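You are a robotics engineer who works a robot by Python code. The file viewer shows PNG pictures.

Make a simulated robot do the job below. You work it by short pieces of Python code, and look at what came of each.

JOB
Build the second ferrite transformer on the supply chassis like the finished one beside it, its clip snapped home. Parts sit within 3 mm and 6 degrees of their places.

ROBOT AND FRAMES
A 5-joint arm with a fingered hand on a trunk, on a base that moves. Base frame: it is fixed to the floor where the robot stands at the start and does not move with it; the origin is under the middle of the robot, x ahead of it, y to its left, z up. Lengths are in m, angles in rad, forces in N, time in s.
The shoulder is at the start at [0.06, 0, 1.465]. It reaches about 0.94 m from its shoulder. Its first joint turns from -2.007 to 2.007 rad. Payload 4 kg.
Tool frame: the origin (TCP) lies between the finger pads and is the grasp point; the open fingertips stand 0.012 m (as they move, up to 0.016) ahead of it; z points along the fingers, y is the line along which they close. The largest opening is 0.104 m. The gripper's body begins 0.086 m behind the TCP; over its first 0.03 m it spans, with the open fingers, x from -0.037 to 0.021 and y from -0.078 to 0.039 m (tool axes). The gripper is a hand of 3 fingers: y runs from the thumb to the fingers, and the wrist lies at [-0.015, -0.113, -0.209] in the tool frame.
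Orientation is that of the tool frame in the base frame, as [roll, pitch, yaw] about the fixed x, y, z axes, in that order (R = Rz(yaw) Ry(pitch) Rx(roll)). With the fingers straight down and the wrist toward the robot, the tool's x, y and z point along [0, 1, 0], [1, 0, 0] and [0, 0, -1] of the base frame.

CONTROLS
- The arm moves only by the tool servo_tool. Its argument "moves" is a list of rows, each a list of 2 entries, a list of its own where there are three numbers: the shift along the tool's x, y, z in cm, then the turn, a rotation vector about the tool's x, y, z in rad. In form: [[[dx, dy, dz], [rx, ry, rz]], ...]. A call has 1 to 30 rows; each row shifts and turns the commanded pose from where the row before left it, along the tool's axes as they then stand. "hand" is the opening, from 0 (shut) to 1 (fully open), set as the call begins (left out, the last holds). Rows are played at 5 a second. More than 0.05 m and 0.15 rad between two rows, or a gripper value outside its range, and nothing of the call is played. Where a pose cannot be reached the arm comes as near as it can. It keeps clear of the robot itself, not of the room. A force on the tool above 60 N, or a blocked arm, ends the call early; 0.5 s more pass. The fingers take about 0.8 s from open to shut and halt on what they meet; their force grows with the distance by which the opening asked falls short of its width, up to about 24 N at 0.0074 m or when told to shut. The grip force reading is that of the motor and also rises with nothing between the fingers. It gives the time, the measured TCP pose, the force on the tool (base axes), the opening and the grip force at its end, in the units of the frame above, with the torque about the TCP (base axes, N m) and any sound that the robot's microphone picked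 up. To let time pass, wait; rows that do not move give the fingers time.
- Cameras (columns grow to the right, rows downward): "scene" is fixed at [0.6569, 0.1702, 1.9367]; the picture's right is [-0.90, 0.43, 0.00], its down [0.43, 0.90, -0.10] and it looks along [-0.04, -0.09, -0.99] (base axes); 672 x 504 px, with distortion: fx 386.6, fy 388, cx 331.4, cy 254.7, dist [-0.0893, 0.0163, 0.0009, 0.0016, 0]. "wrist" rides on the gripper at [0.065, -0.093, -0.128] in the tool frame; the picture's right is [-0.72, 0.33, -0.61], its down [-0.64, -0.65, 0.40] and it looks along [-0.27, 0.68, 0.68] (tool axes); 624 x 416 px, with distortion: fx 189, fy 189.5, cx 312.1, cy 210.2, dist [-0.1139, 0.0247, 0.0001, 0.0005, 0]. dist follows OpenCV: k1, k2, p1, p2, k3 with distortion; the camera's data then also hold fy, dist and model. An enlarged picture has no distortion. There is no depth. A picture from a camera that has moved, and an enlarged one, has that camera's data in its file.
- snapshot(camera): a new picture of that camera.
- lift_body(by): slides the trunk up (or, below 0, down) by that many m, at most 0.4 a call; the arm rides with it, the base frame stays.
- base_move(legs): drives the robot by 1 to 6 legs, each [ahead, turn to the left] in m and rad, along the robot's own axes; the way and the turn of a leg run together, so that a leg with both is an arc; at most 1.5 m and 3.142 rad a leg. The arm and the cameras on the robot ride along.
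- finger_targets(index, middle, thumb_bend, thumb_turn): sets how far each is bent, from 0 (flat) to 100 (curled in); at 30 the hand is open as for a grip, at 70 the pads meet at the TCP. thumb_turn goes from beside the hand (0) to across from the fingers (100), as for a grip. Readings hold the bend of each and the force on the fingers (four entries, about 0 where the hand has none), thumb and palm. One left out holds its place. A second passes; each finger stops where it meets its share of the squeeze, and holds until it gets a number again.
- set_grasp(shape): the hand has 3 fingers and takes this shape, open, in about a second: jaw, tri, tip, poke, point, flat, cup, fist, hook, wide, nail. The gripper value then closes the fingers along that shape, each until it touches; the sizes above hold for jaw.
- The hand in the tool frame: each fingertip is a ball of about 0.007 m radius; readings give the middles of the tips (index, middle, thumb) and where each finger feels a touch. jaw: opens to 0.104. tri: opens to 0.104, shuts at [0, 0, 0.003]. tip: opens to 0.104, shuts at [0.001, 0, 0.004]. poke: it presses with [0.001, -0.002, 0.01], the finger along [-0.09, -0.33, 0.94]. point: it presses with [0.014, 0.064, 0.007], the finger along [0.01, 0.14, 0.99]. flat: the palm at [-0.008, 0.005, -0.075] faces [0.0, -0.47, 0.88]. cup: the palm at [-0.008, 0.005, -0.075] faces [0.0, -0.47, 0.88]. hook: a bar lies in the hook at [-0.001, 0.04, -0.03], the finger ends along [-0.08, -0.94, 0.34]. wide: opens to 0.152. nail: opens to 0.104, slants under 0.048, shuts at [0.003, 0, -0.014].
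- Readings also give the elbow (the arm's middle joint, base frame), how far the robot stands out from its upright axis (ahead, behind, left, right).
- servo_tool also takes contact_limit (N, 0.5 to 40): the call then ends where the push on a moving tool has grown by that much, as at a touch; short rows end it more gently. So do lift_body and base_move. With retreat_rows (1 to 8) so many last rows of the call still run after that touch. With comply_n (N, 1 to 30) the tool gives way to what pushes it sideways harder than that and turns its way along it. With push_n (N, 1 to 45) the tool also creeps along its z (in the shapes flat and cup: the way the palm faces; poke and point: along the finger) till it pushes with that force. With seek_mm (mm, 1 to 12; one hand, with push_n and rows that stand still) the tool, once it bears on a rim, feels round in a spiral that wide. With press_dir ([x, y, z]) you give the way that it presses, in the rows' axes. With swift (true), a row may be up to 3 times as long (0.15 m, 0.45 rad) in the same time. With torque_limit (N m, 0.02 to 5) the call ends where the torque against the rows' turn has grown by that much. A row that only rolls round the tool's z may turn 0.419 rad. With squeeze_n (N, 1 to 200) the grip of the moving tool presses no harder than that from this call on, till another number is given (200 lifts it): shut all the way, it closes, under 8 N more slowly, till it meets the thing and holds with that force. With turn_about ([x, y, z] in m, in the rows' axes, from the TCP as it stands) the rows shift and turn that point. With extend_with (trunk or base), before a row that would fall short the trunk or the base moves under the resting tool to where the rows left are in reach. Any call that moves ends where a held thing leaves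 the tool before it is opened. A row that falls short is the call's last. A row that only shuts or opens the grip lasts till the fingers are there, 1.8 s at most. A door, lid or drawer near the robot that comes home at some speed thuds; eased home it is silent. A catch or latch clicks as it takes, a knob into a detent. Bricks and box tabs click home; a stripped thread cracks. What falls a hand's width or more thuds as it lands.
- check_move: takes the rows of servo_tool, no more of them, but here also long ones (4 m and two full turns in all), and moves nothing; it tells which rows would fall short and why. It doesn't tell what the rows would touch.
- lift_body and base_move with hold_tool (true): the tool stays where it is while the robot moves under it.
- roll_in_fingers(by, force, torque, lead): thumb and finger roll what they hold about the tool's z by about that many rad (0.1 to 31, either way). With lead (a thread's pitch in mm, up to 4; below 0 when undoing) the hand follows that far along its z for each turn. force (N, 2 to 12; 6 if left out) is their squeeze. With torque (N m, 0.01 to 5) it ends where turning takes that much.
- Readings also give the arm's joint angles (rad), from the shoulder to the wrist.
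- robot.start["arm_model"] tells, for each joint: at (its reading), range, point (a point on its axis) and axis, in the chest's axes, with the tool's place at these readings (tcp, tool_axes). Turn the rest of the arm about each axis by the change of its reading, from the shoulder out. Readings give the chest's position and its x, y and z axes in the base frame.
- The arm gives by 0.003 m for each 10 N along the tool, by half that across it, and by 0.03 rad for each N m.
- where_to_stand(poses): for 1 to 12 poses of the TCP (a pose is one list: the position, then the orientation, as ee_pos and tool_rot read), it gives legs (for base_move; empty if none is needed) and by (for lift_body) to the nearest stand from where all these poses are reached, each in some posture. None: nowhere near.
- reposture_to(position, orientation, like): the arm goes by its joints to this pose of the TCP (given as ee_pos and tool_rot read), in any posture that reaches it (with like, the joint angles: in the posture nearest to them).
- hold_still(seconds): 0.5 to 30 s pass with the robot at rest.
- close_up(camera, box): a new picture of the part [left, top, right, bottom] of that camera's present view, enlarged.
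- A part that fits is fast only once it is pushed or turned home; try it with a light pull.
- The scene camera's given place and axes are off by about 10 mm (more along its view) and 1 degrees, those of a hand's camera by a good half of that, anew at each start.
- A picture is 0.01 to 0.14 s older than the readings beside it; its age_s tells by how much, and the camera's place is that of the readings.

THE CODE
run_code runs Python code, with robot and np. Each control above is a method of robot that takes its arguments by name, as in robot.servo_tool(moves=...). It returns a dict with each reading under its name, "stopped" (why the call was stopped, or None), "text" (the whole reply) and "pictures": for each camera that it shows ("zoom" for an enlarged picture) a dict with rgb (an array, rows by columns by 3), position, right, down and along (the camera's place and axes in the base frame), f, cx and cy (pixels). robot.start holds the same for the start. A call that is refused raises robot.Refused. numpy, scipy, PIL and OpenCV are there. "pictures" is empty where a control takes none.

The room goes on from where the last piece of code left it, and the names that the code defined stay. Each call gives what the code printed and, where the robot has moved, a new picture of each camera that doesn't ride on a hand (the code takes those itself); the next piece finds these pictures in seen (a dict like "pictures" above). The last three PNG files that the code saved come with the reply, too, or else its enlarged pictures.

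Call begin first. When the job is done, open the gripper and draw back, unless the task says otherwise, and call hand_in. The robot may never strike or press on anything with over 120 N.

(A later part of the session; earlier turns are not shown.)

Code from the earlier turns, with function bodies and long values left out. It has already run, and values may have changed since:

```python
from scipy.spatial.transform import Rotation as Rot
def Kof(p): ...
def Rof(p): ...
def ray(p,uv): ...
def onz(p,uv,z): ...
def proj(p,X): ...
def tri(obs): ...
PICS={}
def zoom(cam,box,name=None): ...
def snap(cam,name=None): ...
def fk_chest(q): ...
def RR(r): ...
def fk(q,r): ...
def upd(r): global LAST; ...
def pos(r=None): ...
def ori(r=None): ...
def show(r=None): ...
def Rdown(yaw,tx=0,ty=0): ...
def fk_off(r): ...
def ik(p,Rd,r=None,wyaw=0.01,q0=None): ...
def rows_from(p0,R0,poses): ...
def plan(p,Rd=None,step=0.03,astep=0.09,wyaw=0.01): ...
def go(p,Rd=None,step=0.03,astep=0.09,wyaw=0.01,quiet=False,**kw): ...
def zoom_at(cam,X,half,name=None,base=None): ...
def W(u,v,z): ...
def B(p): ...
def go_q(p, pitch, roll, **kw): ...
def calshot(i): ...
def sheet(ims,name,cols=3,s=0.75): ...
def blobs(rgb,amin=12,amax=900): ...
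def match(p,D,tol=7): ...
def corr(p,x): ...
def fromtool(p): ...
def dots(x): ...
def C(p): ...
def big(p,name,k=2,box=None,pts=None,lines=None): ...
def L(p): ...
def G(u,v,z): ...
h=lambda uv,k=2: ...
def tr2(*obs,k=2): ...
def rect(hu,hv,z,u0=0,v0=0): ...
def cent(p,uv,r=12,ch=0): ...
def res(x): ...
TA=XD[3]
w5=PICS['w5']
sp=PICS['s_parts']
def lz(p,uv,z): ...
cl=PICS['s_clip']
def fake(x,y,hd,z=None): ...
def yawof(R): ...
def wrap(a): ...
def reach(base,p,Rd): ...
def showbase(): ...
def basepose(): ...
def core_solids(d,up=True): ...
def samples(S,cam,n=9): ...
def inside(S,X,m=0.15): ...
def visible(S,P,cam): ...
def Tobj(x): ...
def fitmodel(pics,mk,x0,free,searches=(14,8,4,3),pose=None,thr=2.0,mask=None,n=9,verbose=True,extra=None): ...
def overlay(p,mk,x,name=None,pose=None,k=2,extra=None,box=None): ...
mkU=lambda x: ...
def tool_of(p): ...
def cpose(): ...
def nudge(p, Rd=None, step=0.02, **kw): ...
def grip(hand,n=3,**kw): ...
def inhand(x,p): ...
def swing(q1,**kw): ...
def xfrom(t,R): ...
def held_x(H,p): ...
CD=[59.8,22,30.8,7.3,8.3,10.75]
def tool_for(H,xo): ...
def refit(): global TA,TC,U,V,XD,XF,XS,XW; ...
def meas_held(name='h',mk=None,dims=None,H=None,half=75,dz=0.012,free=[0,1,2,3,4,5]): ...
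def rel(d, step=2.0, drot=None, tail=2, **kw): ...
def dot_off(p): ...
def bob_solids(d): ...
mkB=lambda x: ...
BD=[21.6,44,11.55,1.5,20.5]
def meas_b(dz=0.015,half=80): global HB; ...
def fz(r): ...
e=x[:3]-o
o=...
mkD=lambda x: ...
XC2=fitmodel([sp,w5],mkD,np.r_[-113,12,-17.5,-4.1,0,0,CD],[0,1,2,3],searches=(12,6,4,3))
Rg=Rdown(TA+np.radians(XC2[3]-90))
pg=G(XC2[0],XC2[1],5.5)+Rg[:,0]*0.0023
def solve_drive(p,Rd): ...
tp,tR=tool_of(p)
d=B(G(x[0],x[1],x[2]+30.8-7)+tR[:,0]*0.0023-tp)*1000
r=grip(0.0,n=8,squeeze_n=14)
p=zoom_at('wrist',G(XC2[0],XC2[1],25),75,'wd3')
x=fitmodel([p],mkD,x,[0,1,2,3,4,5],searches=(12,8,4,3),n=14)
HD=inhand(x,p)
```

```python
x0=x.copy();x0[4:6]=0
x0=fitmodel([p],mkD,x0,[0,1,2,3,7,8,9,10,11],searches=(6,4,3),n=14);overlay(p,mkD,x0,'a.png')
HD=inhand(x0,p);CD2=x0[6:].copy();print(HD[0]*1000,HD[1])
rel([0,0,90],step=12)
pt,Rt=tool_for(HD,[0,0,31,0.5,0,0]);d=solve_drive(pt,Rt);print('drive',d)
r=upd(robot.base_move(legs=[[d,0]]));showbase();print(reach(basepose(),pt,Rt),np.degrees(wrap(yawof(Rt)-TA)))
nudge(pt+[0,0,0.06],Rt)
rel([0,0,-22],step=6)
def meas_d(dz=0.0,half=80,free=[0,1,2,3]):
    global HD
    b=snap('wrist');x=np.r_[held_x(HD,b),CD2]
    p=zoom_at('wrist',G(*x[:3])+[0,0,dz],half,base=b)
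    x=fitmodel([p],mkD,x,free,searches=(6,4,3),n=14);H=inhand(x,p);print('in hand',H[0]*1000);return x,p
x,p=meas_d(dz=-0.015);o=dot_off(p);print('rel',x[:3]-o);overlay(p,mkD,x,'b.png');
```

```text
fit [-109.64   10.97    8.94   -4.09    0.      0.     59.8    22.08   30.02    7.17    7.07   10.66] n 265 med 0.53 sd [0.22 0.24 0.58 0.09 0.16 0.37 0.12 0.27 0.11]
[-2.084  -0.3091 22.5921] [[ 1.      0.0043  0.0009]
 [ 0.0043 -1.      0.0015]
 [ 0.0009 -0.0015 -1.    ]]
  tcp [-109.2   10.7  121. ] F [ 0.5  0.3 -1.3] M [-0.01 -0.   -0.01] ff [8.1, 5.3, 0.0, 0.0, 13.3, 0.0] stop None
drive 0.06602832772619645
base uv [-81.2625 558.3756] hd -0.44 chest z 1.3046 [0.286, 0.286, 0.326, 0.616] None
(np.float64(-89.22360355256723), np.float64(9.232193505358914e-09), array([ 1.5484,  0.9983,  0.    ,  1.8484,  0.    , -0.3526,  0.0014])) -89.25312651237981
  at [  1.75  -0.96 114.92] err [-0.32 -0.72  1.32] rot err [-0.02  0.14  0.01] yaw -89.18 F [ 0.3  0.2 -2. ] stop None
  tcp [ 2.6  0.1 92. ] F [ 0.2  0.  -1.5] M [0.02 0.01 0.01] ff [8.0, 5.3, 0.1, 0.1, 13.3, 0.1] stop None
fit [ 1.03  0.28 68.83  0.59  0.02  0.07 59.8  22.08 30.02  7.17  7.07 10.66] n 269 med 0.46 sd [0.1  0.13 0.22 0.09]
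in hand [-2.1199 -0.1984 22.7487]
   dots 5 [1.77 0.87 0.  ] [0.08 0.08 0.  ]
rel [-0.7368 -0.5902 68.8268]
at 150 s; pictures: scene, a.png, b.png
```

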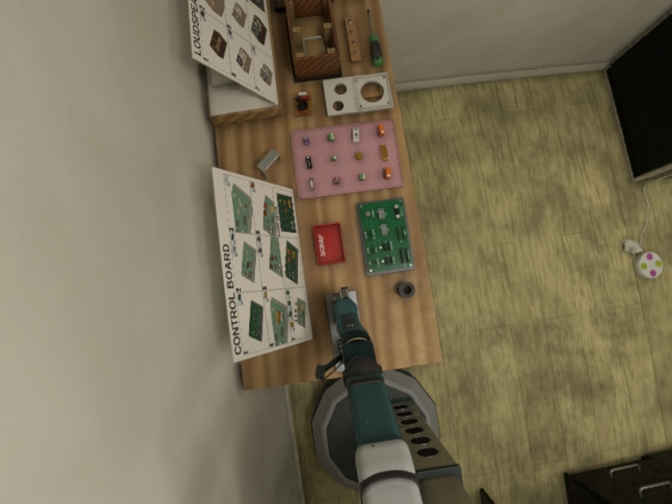

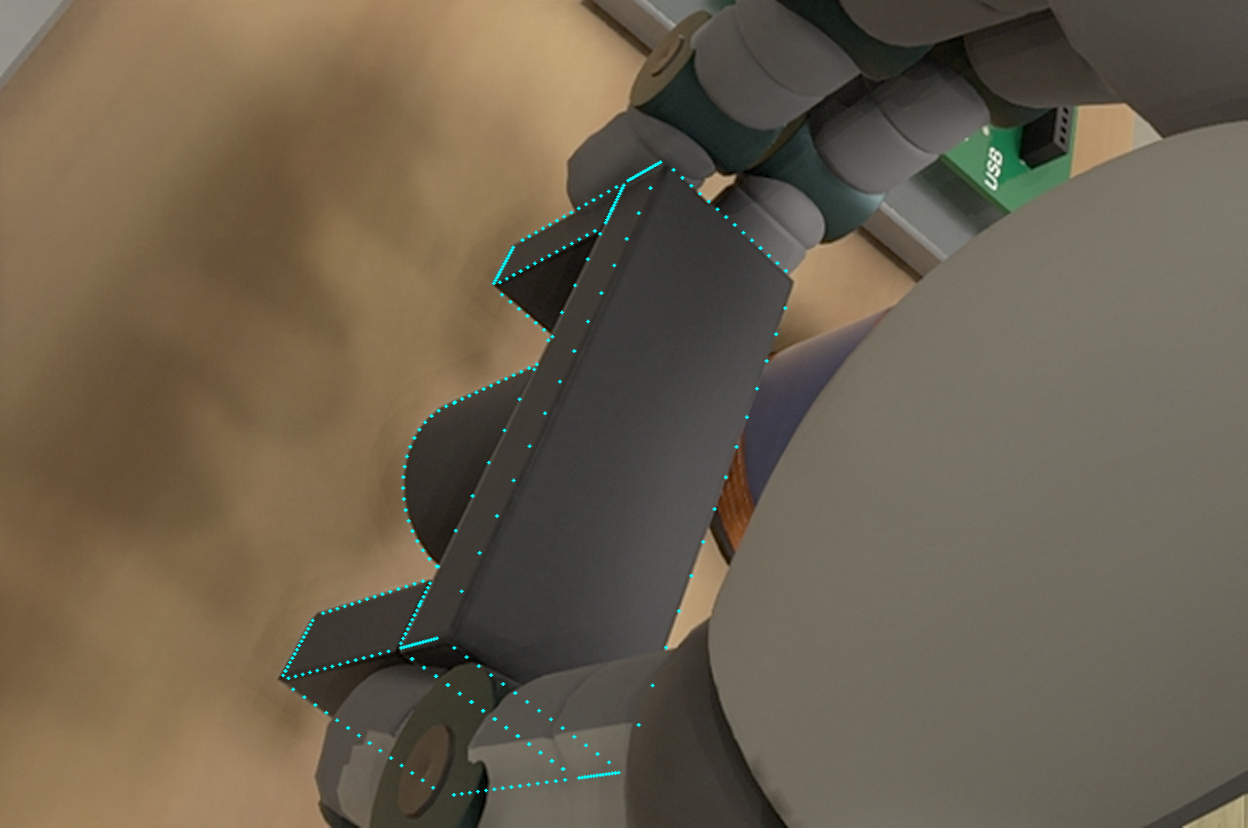

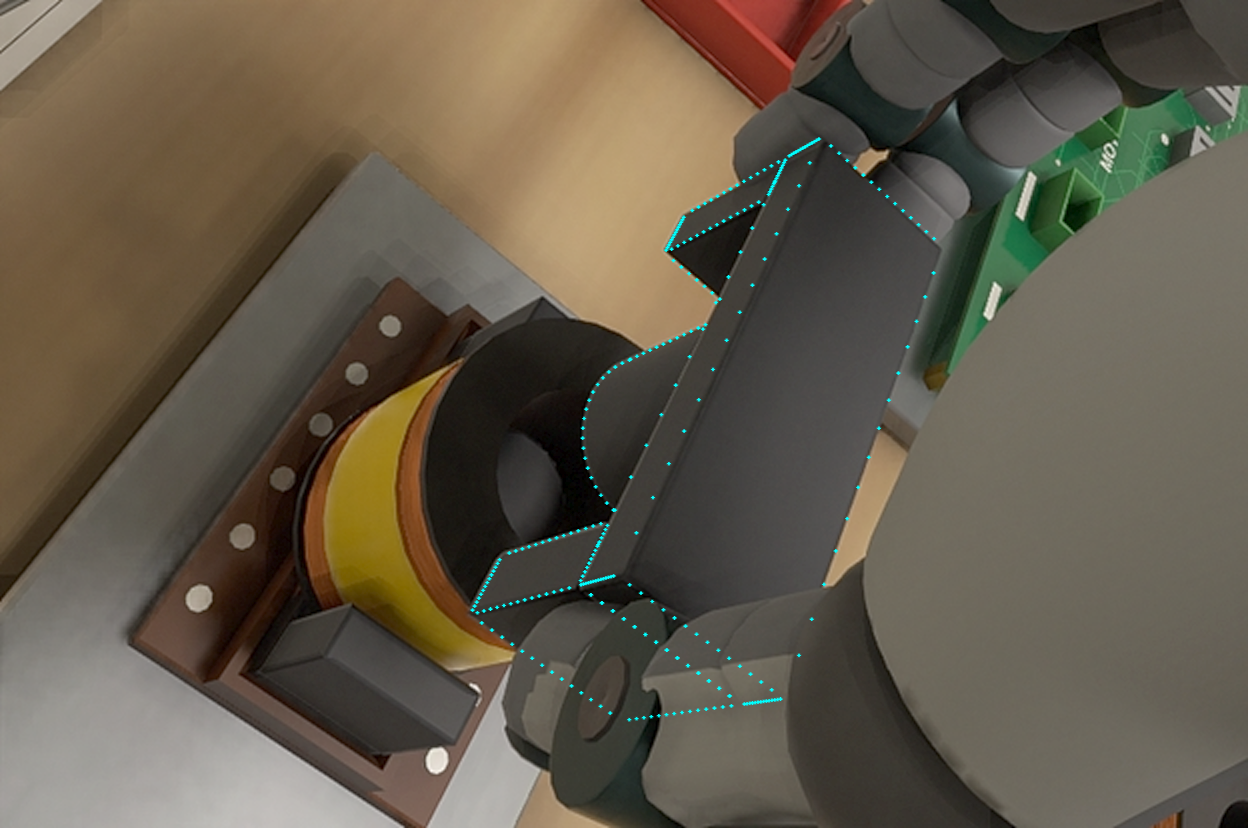

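```python
rel([0.2,0.3,-14],step=3,contact_limit=4)
x,p=meas_d(dz=-0.01,half=70);o=dot_off(p);print('rel',x[:3]-o)
xb=fitmodel([p],mkB,np.r_[o[0]-0.5,o[1],7,0,0,0,BD],[0,1,2],searches=(6,4,3),n=14,mask=lambda p,uv,P:uv[:,0]<290);print('bob rel',xb[:3]-o)
overlay(p,mkB,xb,'a.png');big(p,'b.png',k=4,box=(170,100,450,350));
```

```text
tcp [ 1.8 -2.  78.5] F [ 0.3  0.2 -1.4] M [ 0.05 -0.03  0.  ] ff [8.0, 5.3, 0.0, 0.0, 13.3, 0.0] stop None
fit [ 0.85 -1.28 56.01  0.53 -0.02  0.14 59.8  22.08 30.02  7.17  7.07 10.66] n 270 med 0.69 sd [0.1  0.14 0.22 0.08]
in hand [-2.1176 -0.162  22.8045]
   dots 6 [ 1.18 -0.87  0.  ] [0.09 0.21 0.  ]
rel [-0.3224 -0.4094 56.0135]
fit [-0.86 -3.31  1.37  0.    0.    0.   21.6  44.   11.55  1.5  20.5 ] n 216 med 1.06 sd [0.16 0.24 0.54]
bob rel [-2.041  -2.4458  1.3671]
at 152 s; pictures: scene, a.png, b.png
```

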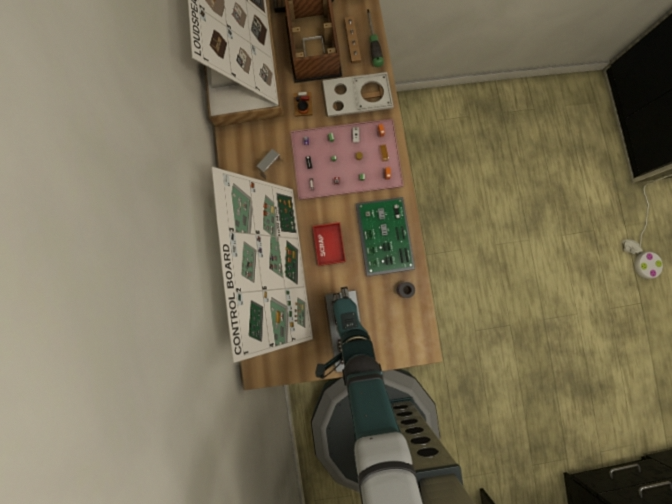

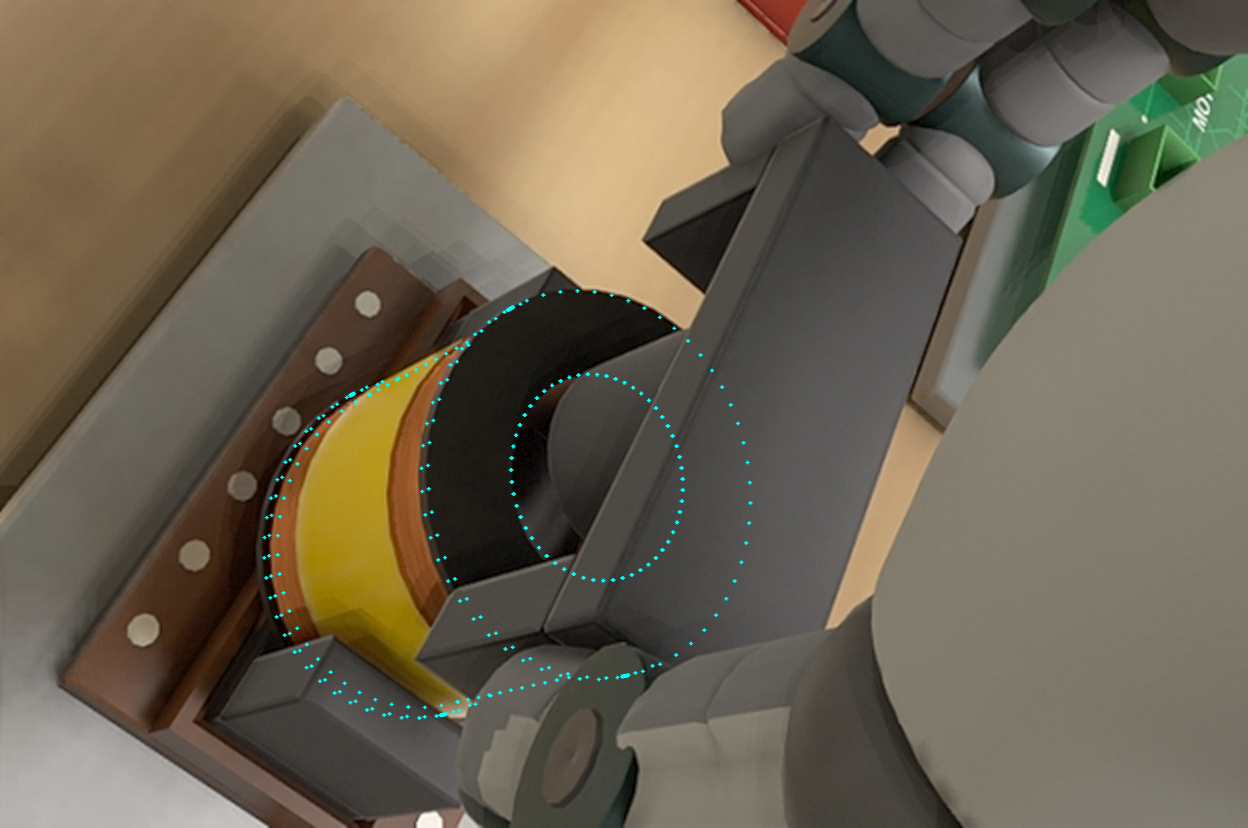

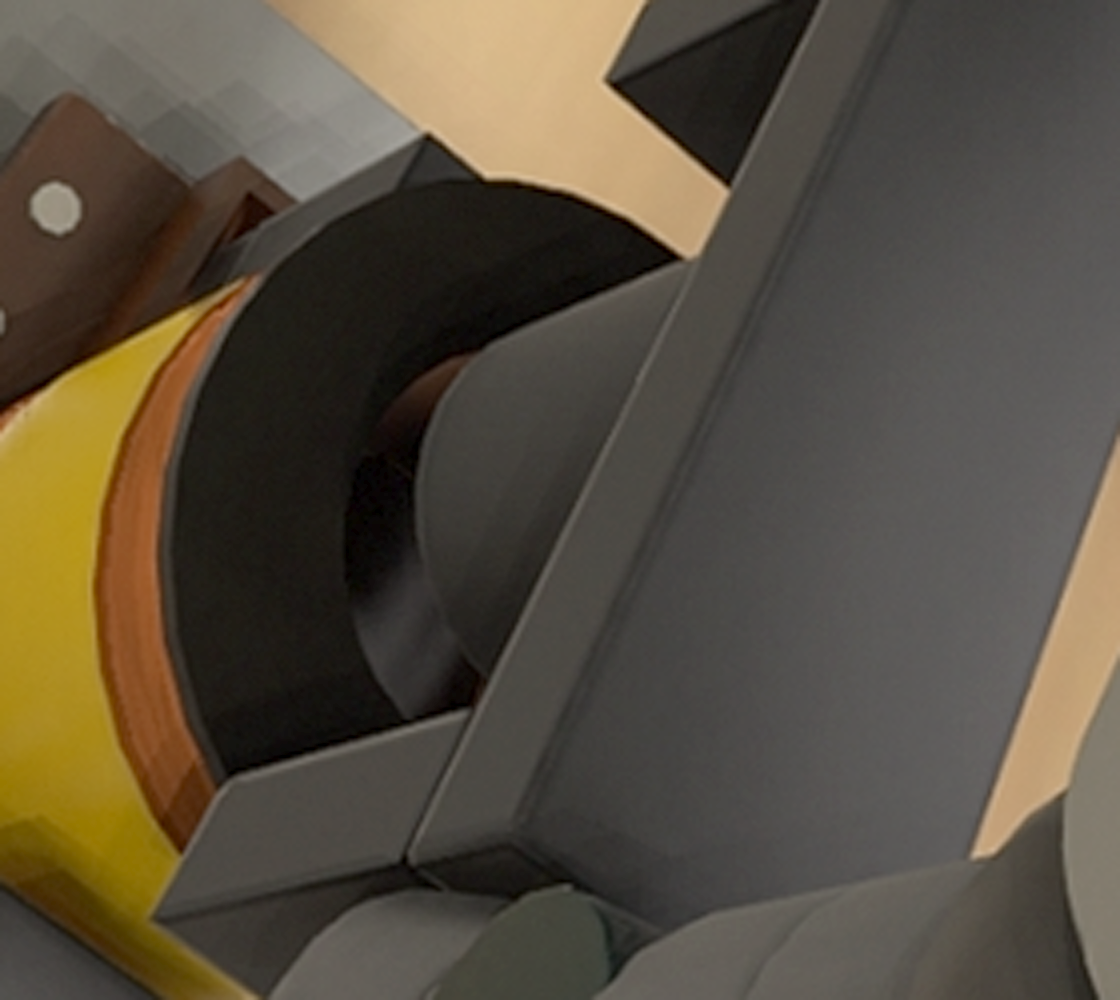

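```python
for i in range(6):
    r=rel([0,0,-2],step=0.7,tail=2)
    if fz(r)>1.5: break
x,p=meas_d(dz=0.0,half=70);o=dot_off(p);print('rel',x[:3]-o)
big(p,'b.png');
```

```text
tcp [ 1.7 -1.6 76.3] F [ 0.2 -0.  -0.8] M [0.   0.02 0.  ] ff [7.8, 5.8, 0.0, 0.0, 13.9, 0.0] stop None
  tcp [ 2.6 -1.8 73.5] F [-0.2  0.1 -1. ] M [-0.    0.01  0.  ] ff [7.6, 5.6, 0.1, 0.1, 13.9, 0.0] stop None
  tcp [ 2.7 -2.  71.4] F [ 0.3  0.1 -0.7] M [ 0.02 -0.    0.02] ff [7.8, 5.7, 0.0, 0.0, 13.7, 0.1] stop None
  tcp [ 1.5 -1.8 70.6] F [-0.1  0.  -1.1] M [-0.01  0.03 -0.06] ff [7.9, 5.8, 0.0, 0.0, 13.7, 0.0] stop None
  tcp [ 0.9 -1.3 67.6] F [ 0.3  0.5 -1.3] M [-0.01 -0.03  0.01] ff [8.2, 5.5, 0.0, 0.0, 13.5, 0.0] stop None
  tcp [ 2.  -1.2 66.7] F [ 0.   0.2 -1.4] M [ 0.04 -0.03  0.01] ff [8.1, 5.6, 0.1, 0.0, 13.5, 0.1] stop None
fit [ 0.55  0.45 44.79  0.32 -0.08  0.11 59.8  22.08 30.02  7.17  7.07 10.66] n 249 med 0.71 sd [0.11 0.15 0.21 0.1 ]
in hand [-2.0439 -0.8044 22.5991]
   dots 6 [ 1.28 -0.69  0.  ] [0.07 0.1  0.  ]
rel [-0.7288  1.1417 44.787 ]
at 158 s; pictures: scene, b.png
```

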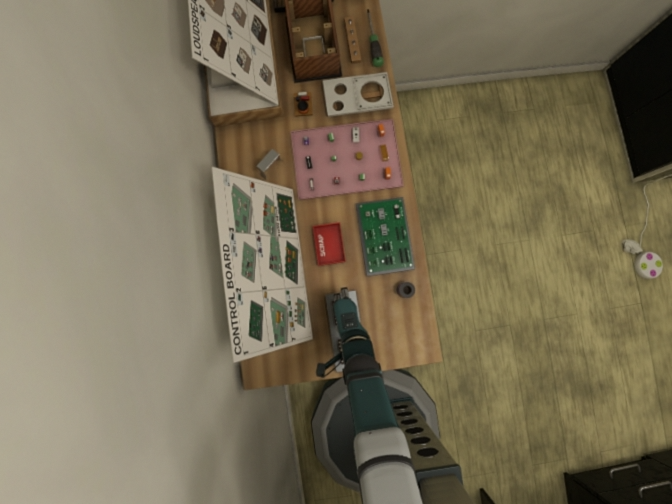

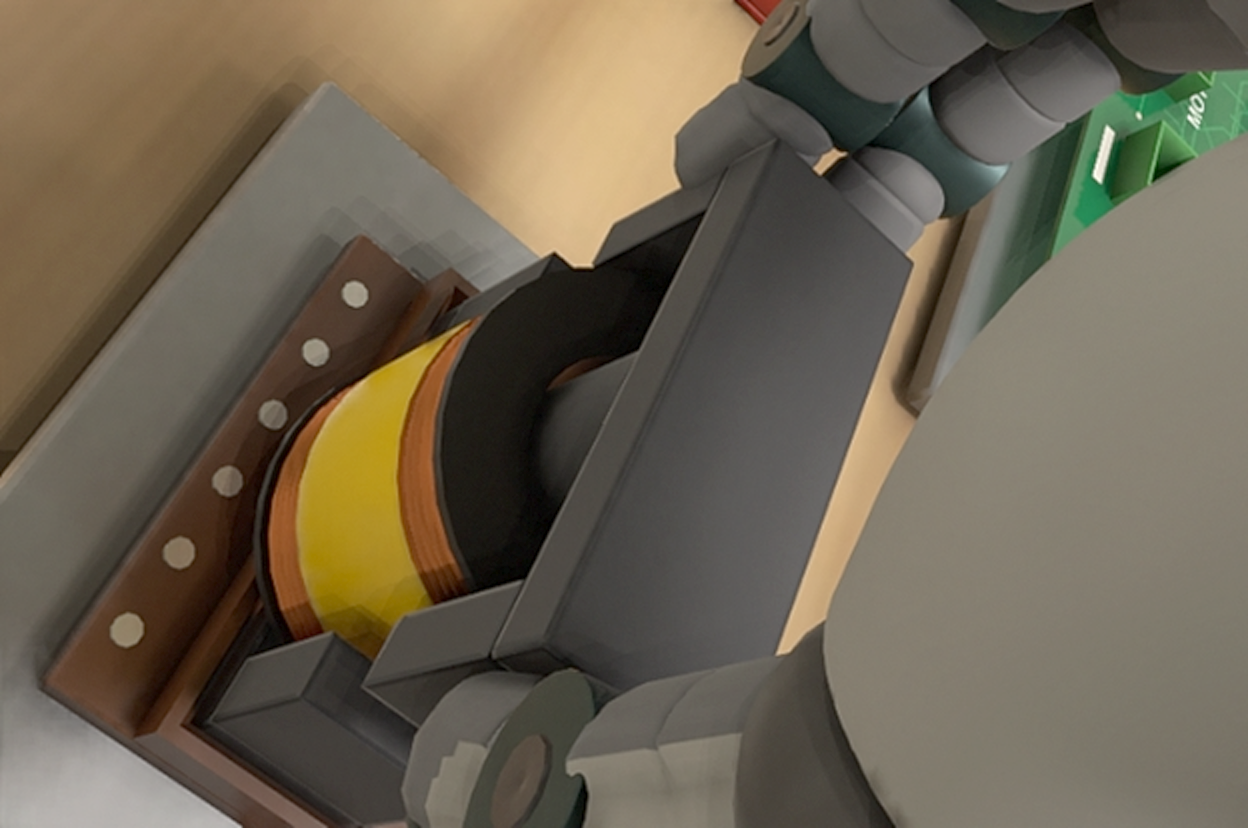

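```python
for i in range(5):
    r=rel([0,0,-2.2],step=0.7,tail=2)
    if fz(r)>1.5: break
x,p=meas_d(dz=0.0,half=70);o=dot_off(p);print('rel',x[:3]-o)
big(p,'b.png');
```

```text
tcp [ 3.  -1.8 64.2] F [ 0.1 -0.3 -1.5] M [-0.    0.01  0.  ] ff [7.9, 5.5, 0.1, 0.1, 13.5, 0.0] stop None
  tcp [ 1.5 -1.5 61.5] F [-0.4  0.4 -1.3] M [-0.02  0.    0.  ] ff [8.1, 5.5, 0.0, 0.0, 13.6, 0.0] stop None
  tcp [ 1.4 -3.  60.4] F [ 0.2 -0.  -1.4] M [0.01 0.   0.  ] ff [8.0, 5.5, 0.1, 0.1, 13.7, 0.0] stop None
  tcp [ 2.4 -0.7 58.5] F [-0.4  0.1 -0.7] M [-0.01 -0.01  0.03] ff [8.1, 5.5, 0.0, 0.0, 13.6, 0.1] stop None
  tcp [ 2.1 -1.3 55.5] F [-0.  -0.1 -1.4] M [-0.04 -0.02  0.02] ff [8.0, 5.7, 0.0, 0.0, 13.7, 0.0] stop None
fit [ 0.54  1.47 32.77  1.23  0.03  0.15 59.8  22.08 30.02  7.17  7.07 10.66] n 244 med 0.66 sd [0.11 0.15 0.24 0.08]
in hand [-2.6104 -0.1498 23.1949]
   dots 6 [1.23 1.76 0.  ] [0.09 0.03 0.  ]
rel [-0.6923 -0.2977 32.7657]
at 165 s; pictures: scene, b.png
```

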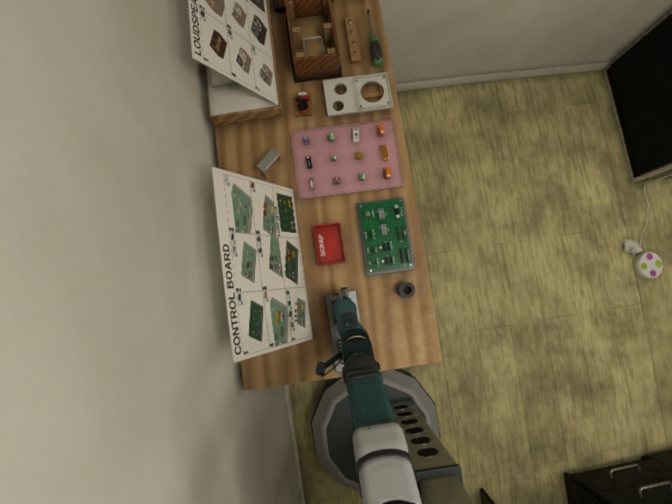

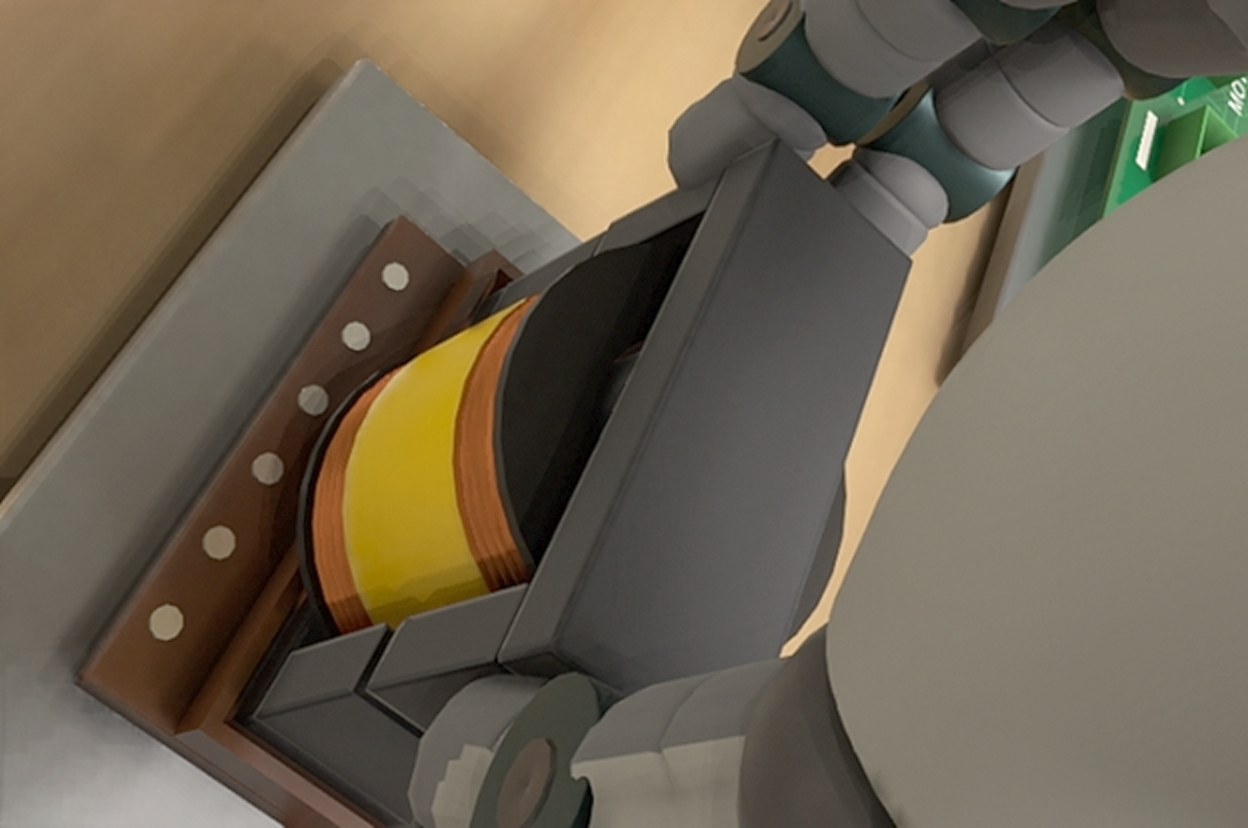

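```python
rel([0.4,0,-0.8],step=0.5,tail=3)
for i in range(6):
    r=rel([0,0,-0.8],step=0.5,tail=3)
    if fz(r)>1.0: break
x,p=meas_d(dz=0.0,half=60);o=dot_off(p);print('rel',x[:3]-o)
big(p,'b.png');
```

```text
tcp [ 2.1 -1.5 55. ] F [-0.3 -0.  -1.3] M [ 0.01 -0.02  0.03] ff [8.0, 5.6, 0.0, 0.0, 13.7, 0.0] stop None
  tcp [ 1.8 -1.3 56.3] F [-0.  -0.1 -1.3] M [-0.    0.01  0.01] ff [8.1, 5.4, 0.1, 0.1, 13.5, 0.1] stop None
  tcp [ 1.7 -1.4 55.9] F [ 0.1  0.1 -0.8] M [ 0.   -0.04 -0.02] ff [7.8, 5.9, 0.1, 0.0, 13.8, 0.0] stop None
  tcp [ 2.5 -2.1 53.5] F [0.4 0.3 1.7] M [ 0.01 -0.01  0.01] ff [7.7, 6.2, 0.0, 0.0, 14.2, 0.1] stop None
fit [ 0.92  0.39 31.06  0.44 -0.07  0.09 59.8  22.08 30.02  7.17  7.07 10.66] n 226 med 0.56 sd [0.1  0.12 0.24 0.08]
in hand [-2.134  -0.9215 22.2792]
   dots 6 [1.37 0.73 0.  ] [0.08 0.03 0.  ]
rel [-0.4485 -0.3422 31.059 ]
at 169 s; pictures: scene, b.png
```

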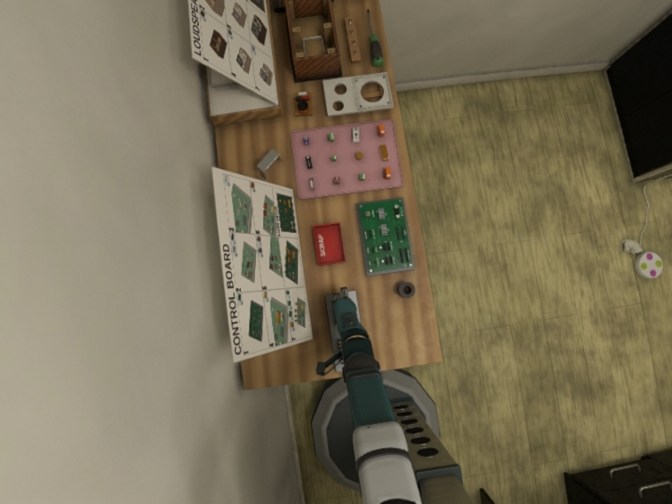

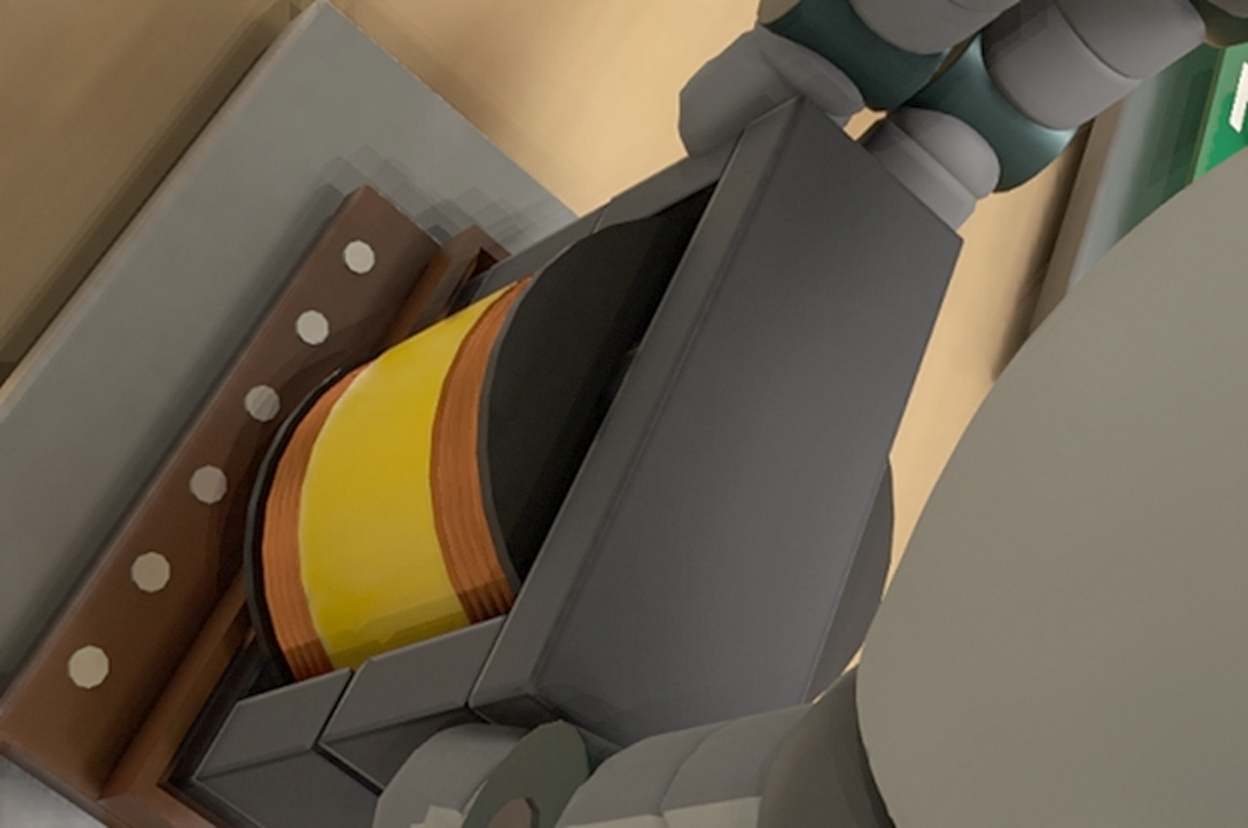

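```python
grip(0.69,n=5)
rel([0,0,45],step=8)
p=zoom_at('wrist',G(0,0,35),70,'wd4')
x=fitmodel([p],mkD,np.r_[1,0,31,0.4,0,0,CD],[0,1,2,3],searches=(10,6,4,3),n=14);o=dot_off(p);print('rel',x[:3]-o)
rel([0,0,85],step=15)
bp=basepose()
r=upd(robot.base_move(legs=[[-0.30,0]]));showbase()
ps=zoom_at('scene',G(0,50,30),45,'s_stack')
xs=fitmodel([ps],mkD,np.r_[0,0,31,0.4,0,0,CD],[0,1,3],searches=(10,6,4,3),n=14);o=dot_off(ps)
```

```text
open 0.0729 gf 0.0 ff [0.1, 0.0, 0.0, 0.0, 0.0, 0.0] tips [[0.0049, 0.0437, 0.0034], [-0.0111, 0.0428, 0.0038], [0.0, -0.0432, 0.003]] F [-0.3  0.1 -0.5] None
  tcp [ 2.2 -1.1 96.8] F [-0.   0.3 -0.2] M [-0.02  0.02 -0.01] ff [0.0, 0.1, 0.0, 0.1, 0.0, 0.0] stop None
fit [ 0.46 -0.23 30.45  0.51  0.    0.   59.8  22.   30.8   7.3   8.3  10.75] n 274 med 0.37 sd [0.08 0.11 0.23 0.1 ]
   dots 5 [1.22 0.48 0.  ] [0.05 0.07 0.  ]
rel [-0.7651 -0.71   30.4532]
  tcp [  2.2  -0.2 181.4] F [-0.1  0.1  0.2] M [-0.01 -0.03  0.  ] ff [0.1, 0.0, 0.0, 0.0, 0.0, 0.0] stop None
base uv [-377.0141  561.5392] hd -0.53 chest z 1.3043 [0.286, 0.286, 0.326, 0.63] None
fit [-0.36 -1.49 31.    1.01  0.    0.   59.8  22.   30.8   7.3   8.3  10.75] n 291 med 0.49 sd [0.04 0.06 0.09]
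   dots 11 [ 0.01 -0.13  0.  ] [0.35 0.11 0.  ]
at 177 s; pictures: scene, wd4.png, s_stack.png
```

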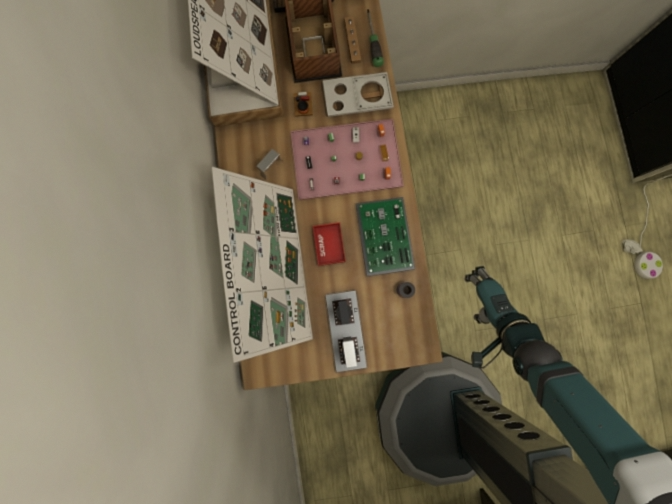

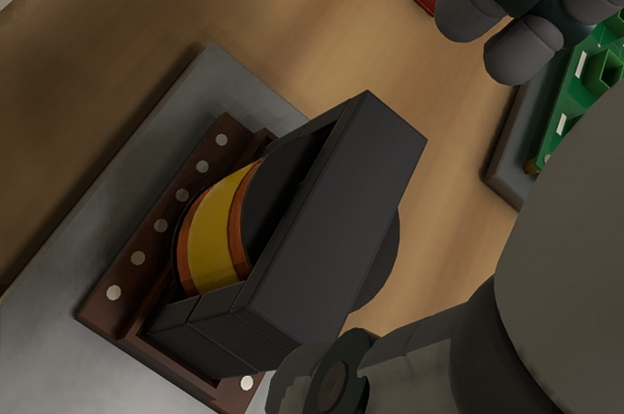

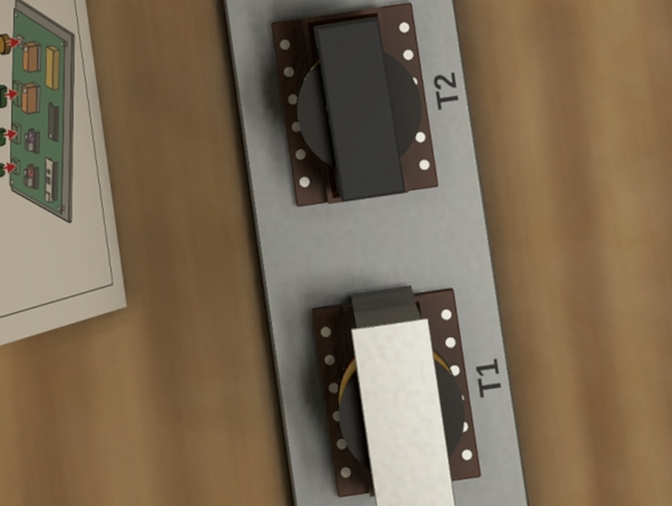

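```python
Q=np.array([lz(cl,uv,46.5) for uv in[(238,314),(322,382),(505,180),(421,109)]]);CLc=Q.mean(0)
d=(Q[0]+Q[1]-Q[2]-Q[3])/2;CLa=np.degrees(np.arctan2(d[1],d[0]));print(CLc,CLa,np.linalg.norm(d),np.linalg.norm(Q[0]-Q[1]))
for th in(12,15,18):
    Rg=Rdown(TA+np.radians(CLa-90),0,np.radians(th));print(th,B(Rg[:,2]))
    for v in(-80,-40,0,40):
        b=G(-562,v,0);y,e,q=reach(np.array([b[0],b[1],TA+np.radians(-30),1.27]),G(CLc[0],CLc[1],45),Rg);print('  ',v,round(y,1),round(e,1),q)
r=upd(robot.base_move(legs=[[-0.19,0]]));showbase()
swing(0.0)
r=upd(robot.base_move(legs=[[0,float(wrap(TA-np.pi/2-basepose()[2]))]]));showbase()
```

```text
[ 144.7504 -431.3221   46.5   ] 41.28220278404504 63.47040170481208 25.375094775080914
12 [ 0.1562  0.1372 -0.9781]
   -80 -43.6 0.0 [-0.0322  1.2417  0.      1.1425  0.      0.0833  0.3391]
   -40 -46.3 0.0 [0.015  1.2971 0.     1.0203 0.     0.15   0.3391]
   0 -48.8 0.0 [0.0597 1.3704 0.     0.8627 0.     0.2343 0.3391]
   40 -51.3 0.0 [0.102  1.4799 0.     0.6338 0.     0.3536 0.3391]
15 [ 0.1945  0.1708 -0.9659]
   -80 -47.3 0.0 [-0.0292  1.2364  0.      1.1667  0.      0.0488  0.4185]
   -40 -50.0 0.0 [0.0179 1.2898 0.     1.048  0.     0.1141 0.4185]
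   0 -52.5 0.0 [0.0625 1.3595 0.     0.8969 0.     0.1955 0.4185]
   40 -54.9 0.0 [0.1047 1.4603 0.     0.6848 0.     0.3068 0.4185]
18 [ 0.2322  0.2039 -0.9511]
   -80 -50.8 0.0 [-0.0266  1.2314  0.      1.1926  0.      0.0094  0.4947]
   -40 -53.5 0.0 [0.0204 1.2827 0.     1.0775 0.     0.0733 0.4947]
   0 -56.0 0.0 [0.065  1.349  0.     0.9325 0.     0.1519 0.4947]
   40 -58.4 0.0 [0.1071 1.442  0.     0.7351 0.     0.2563 0.4947]
base uv [-566.6659  564.4365] hd -0.76 chest z 1.3049 [0.286, 0.286, 0.326, 0.63] None
t 185.9 pos [0.8882 0.7472 1.0476] yaw_y -18.67 zax [-0.0012  0.0015 -1.    ] F [-0.3, -0.5, -0.3] M [0.01, -0.03, -0.01] open 0.0727 gf 0.1 stop None
[0.003, 0.672, 0.0, 1.958, 0.0, -0.134, 0.002]
base uv [-565.608   563.0946] hd -87.79 chest z 1.3049 [0.692, 0.286, 0.326, 0.326] None
at 190 s; pictures: scene
```

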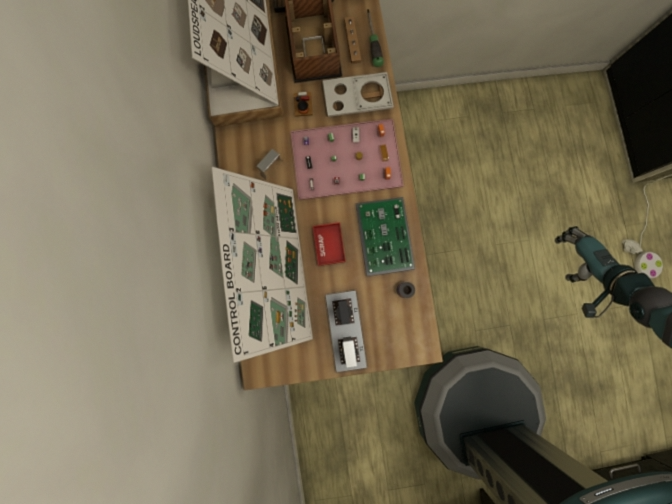

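```python
r=upd(robot.base_move(legs=[[0,float(wrap(TA-np.pi/2-basepose()[2]))]]));showbase()
bp=basepose();v0=L([bp[0],bp[1],0])[1]
r=upd(robot.base_move(legs=[[float((v0-20)/1000),0]]));showbase()
r=upd(robot.base_move(legs=[[0,float(wrap(TA+np.radians(-30)-basepose()[2]))]]));showbase();print(L(pos()))
b=snap('wrist','a')
```

```text
base uv [-566.137   563.7655] hd -90.11 chest z 1.3051 [0.692, 0.286, 0.326, 0.326] None
base uv [-565.4281   10.0901] hd -89.69 chest z 1.3059 [0.691, 0.286, 0.326, 0.326] None
base uv [-564.275     8.7785] hd -30.04 chest z 1.3052 [0.692, 0.286, 0.326, 0.326] None
[ -19.8767 -289.4743  180.9463]
at 197 s; pictures: scene, a.png
```

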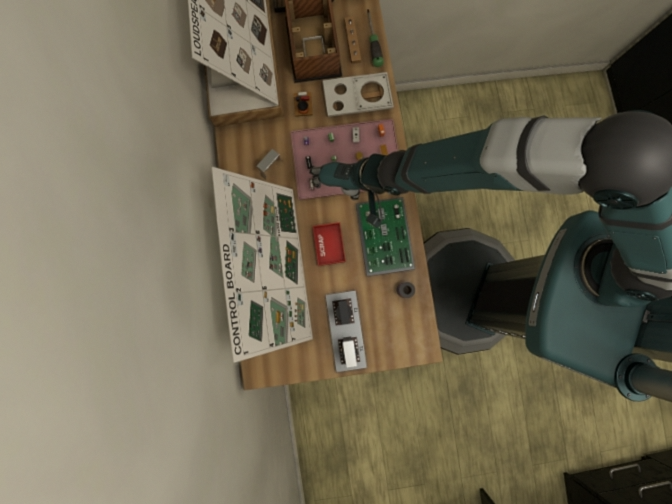

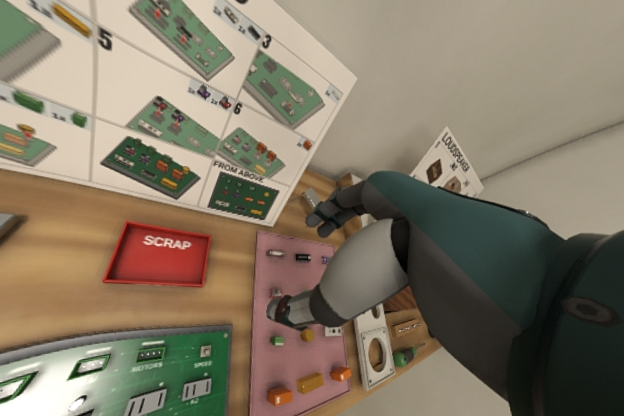

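```python
go(G(50,-440,110),Rdown(0),hand=0.42)
upd(robot.hold_still(seconds=0.5))
b=snap('wrist','a');p=zoom_at('wrist',G(CLc[0],CLc[1],15),55,'wk1',base=b);big(p,'b.png');
```

```text
t 198.6 pos [ 0.5774 -0.2124  0.975 ] yaw_y -55.39 zax [-0.0057  0.0065 -1.    ] F [0.0, -0.1, 0.2] M [-0.02, 0.03, 0.0] open 0.0433 gf 0.1 stop None
   err mm [ 1.2771 -1.1575 -0.9537] deg [0.3744 0.326  0.1637]
at 199 s; pictures: scene, a.png, wk1.png, b.png
```

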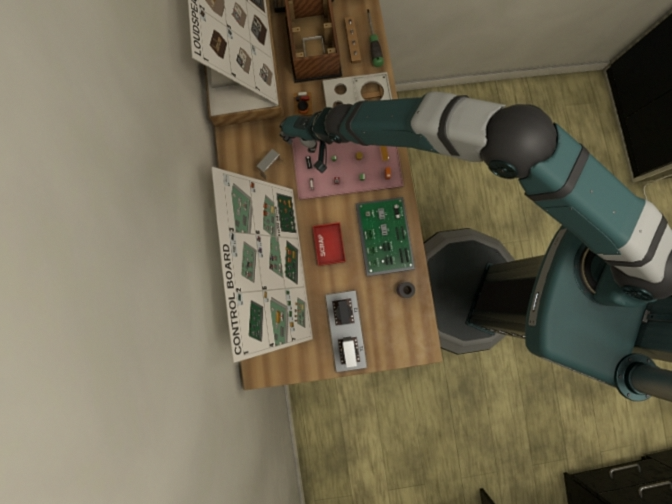

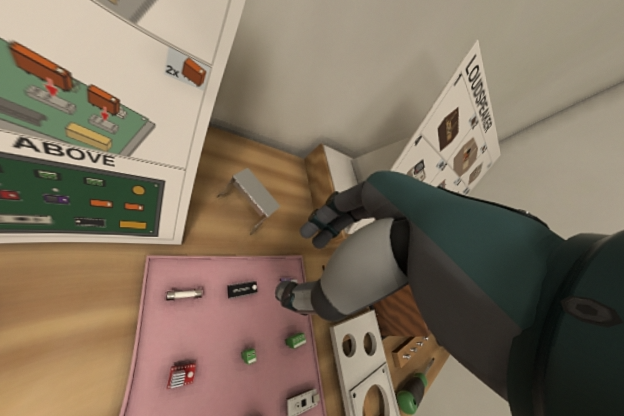

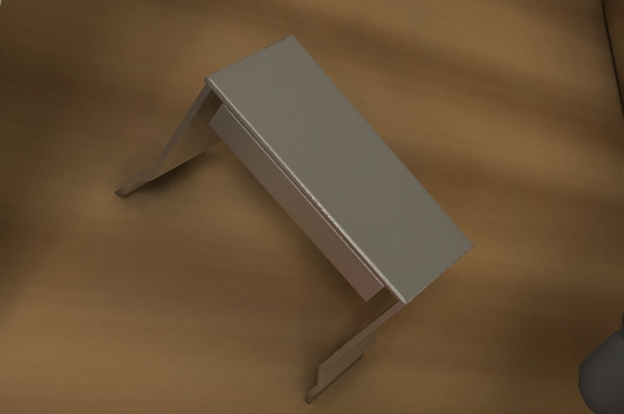

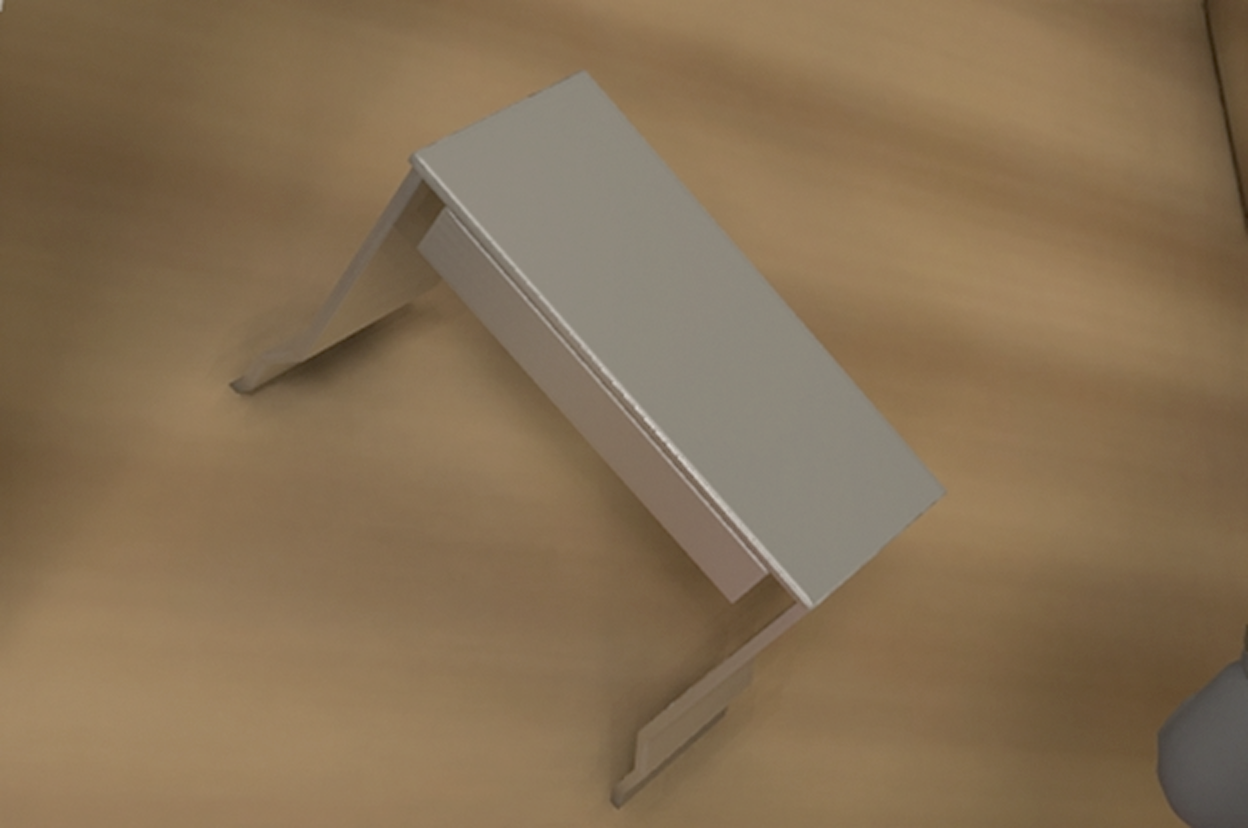

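```python
wk=PICS['wk1'];pts={}
for n,a,b_ in [('A',(412,157),(322,382)),('B',(586,69),(238,314)),('C',(946,492),(421,109)),('D',(811,606),(505,180)),('f+',(417,246),(347,378)),('f-',(733,602),(495,216)),('t+',(229,387),(353,477)),('t-',(617,808),(548,257))]:
    X,e=tri([(C(wk),h(a)),(C(cl),b_)]);pts[n]=L(X);print(n,L(X).round(1),round(e[0]*1000,2))
cc=np.mean([pts[k] for k in 'ABCD'],0);ya=np.radians(CLa-90);Rl=Rot.from_euler('z',ya).as_matrix()
print(cc)
for n in pts: print(n,(Rl.T@(pts[n]-cc)).round(1))
```

```text
A [ 159.3 -399.1   51.5] 0.2
B [ 176.3 -417.9   51.9] 0.09
C [ 129.  -459.5   51.7] 0.43
D [ 111.8 -439.6   53.2] 0.28
f+ [ 154.8 -402.6   41.9] 0.16
f- [ 116.1 -435.5   43.1] 0.12
t+ [ 163.7 -396.9  -11.5] 0.11
t- [ 109.8 -443.7   -9.8] 0.07
[ 144.1284 -428.997    52.0727]
A [-12.5  31.1  -0.6]
B [12.9 31.5 -0.2]
C [ 13.  -31.5  -0.4]
D [-13.4 -31.2   1.2]
f+ [-12.8  25.5 -10.2]
f- [-13.6 -25.3  -9. ]
t+ [-11.2  35.9 -63.6]
t- [-11.6 -35.5 -61.8]
at 199 s; pictures: none, as the robot has not moved
```

```python
def clip_solids(d):
    Wt,Lt,fx,fl,fd,ly,lw,ll,ty,tz=d
    S=[('b',[0,0,-0.5],[Wt/2,Lt/2,0.5])]
    for s_ in(-1,1):
        S+=[('b',[s_*(fx-0.5),0,-(fd+1)/2],[0.5,fl/2,(fd-1)/2]),('b',[0,s_*(ly-0.6),-(ll+1)/2],[lw/2,0.6,(ll-1)/2]),('b',[0,s_*(ty-0.5),-tz+0.5],[lw/2,0.5,0.5])]
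    return S
mkK=lambda x:clip_solids(x[6:16])
KD=[25.8,63.4,12.9,51,10,31.4,22,48,36,63.5]
Qw=np.array([lz(wk,h(a),46.5) for a in[(412,157),(586,69),(946,492),(811,606)]]);print(Qw,Qw.mean(0))
x=fitmodel([wk],mkK,np.r_[Qw.mean(0),CLa-90,0,0,KD],[0,1,3],searches=(8,4,3))
x=fitmodel([wk],mkK,x,[0,1,3,6,7,8,9,10,11,12,14],searches=(4,3,2),n=14);XK=x.copy();overlay(wk,mkK,x,'a.png')
def solve_lean(p,yaw):
    th=11.
    for _ in range(4):
        y,e,q=reach(basepose(),p,Rdown(TA+np.radians(yaw),0,np.radians(th)));th+=(y-yaw)/1.25
    return th,e,q
print(solve_lean(G(x[0],x[1],45),x[3]))
```

```text
[[ 162.8298 -400.5028   46.5   ]
 [ 180.7052 -420.292    46.5   ]
 [ 132.0714 -462.4736   46.5   ]
 [ 115.0668 -442.9914   46.5   ]] [ 147.6683 -431.565    46.5   ]
fit [ 146.48 -431.17   46.5   -48.65    0.      0.     25.8    63.4    12.9    51.     10.     31.4    22.     48.     36.     63.5 ] n 323 med 0.6 sd [0.04 0.04 0.1 ]
fit [ 146.92 -431.63   46.5   -48.65    0.      0.     27.22   63.36   13.55   51.08    9.57   31.26   23.36   48.     36.23   63.5 ] n 481 med 0.2 sd [0.05 0.05 0.08 0.12 0.08 0.09 0.1  0.15 0.07 0.17 0.05]
(np.float64(11.547865992935574), np.float64(5.195088851053174e-10), array([0.0642, 1.5138, 0.    , 0.673 , 0.    , 0.2826, 0.3269]))
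at 199 s; pictures: a.png
```

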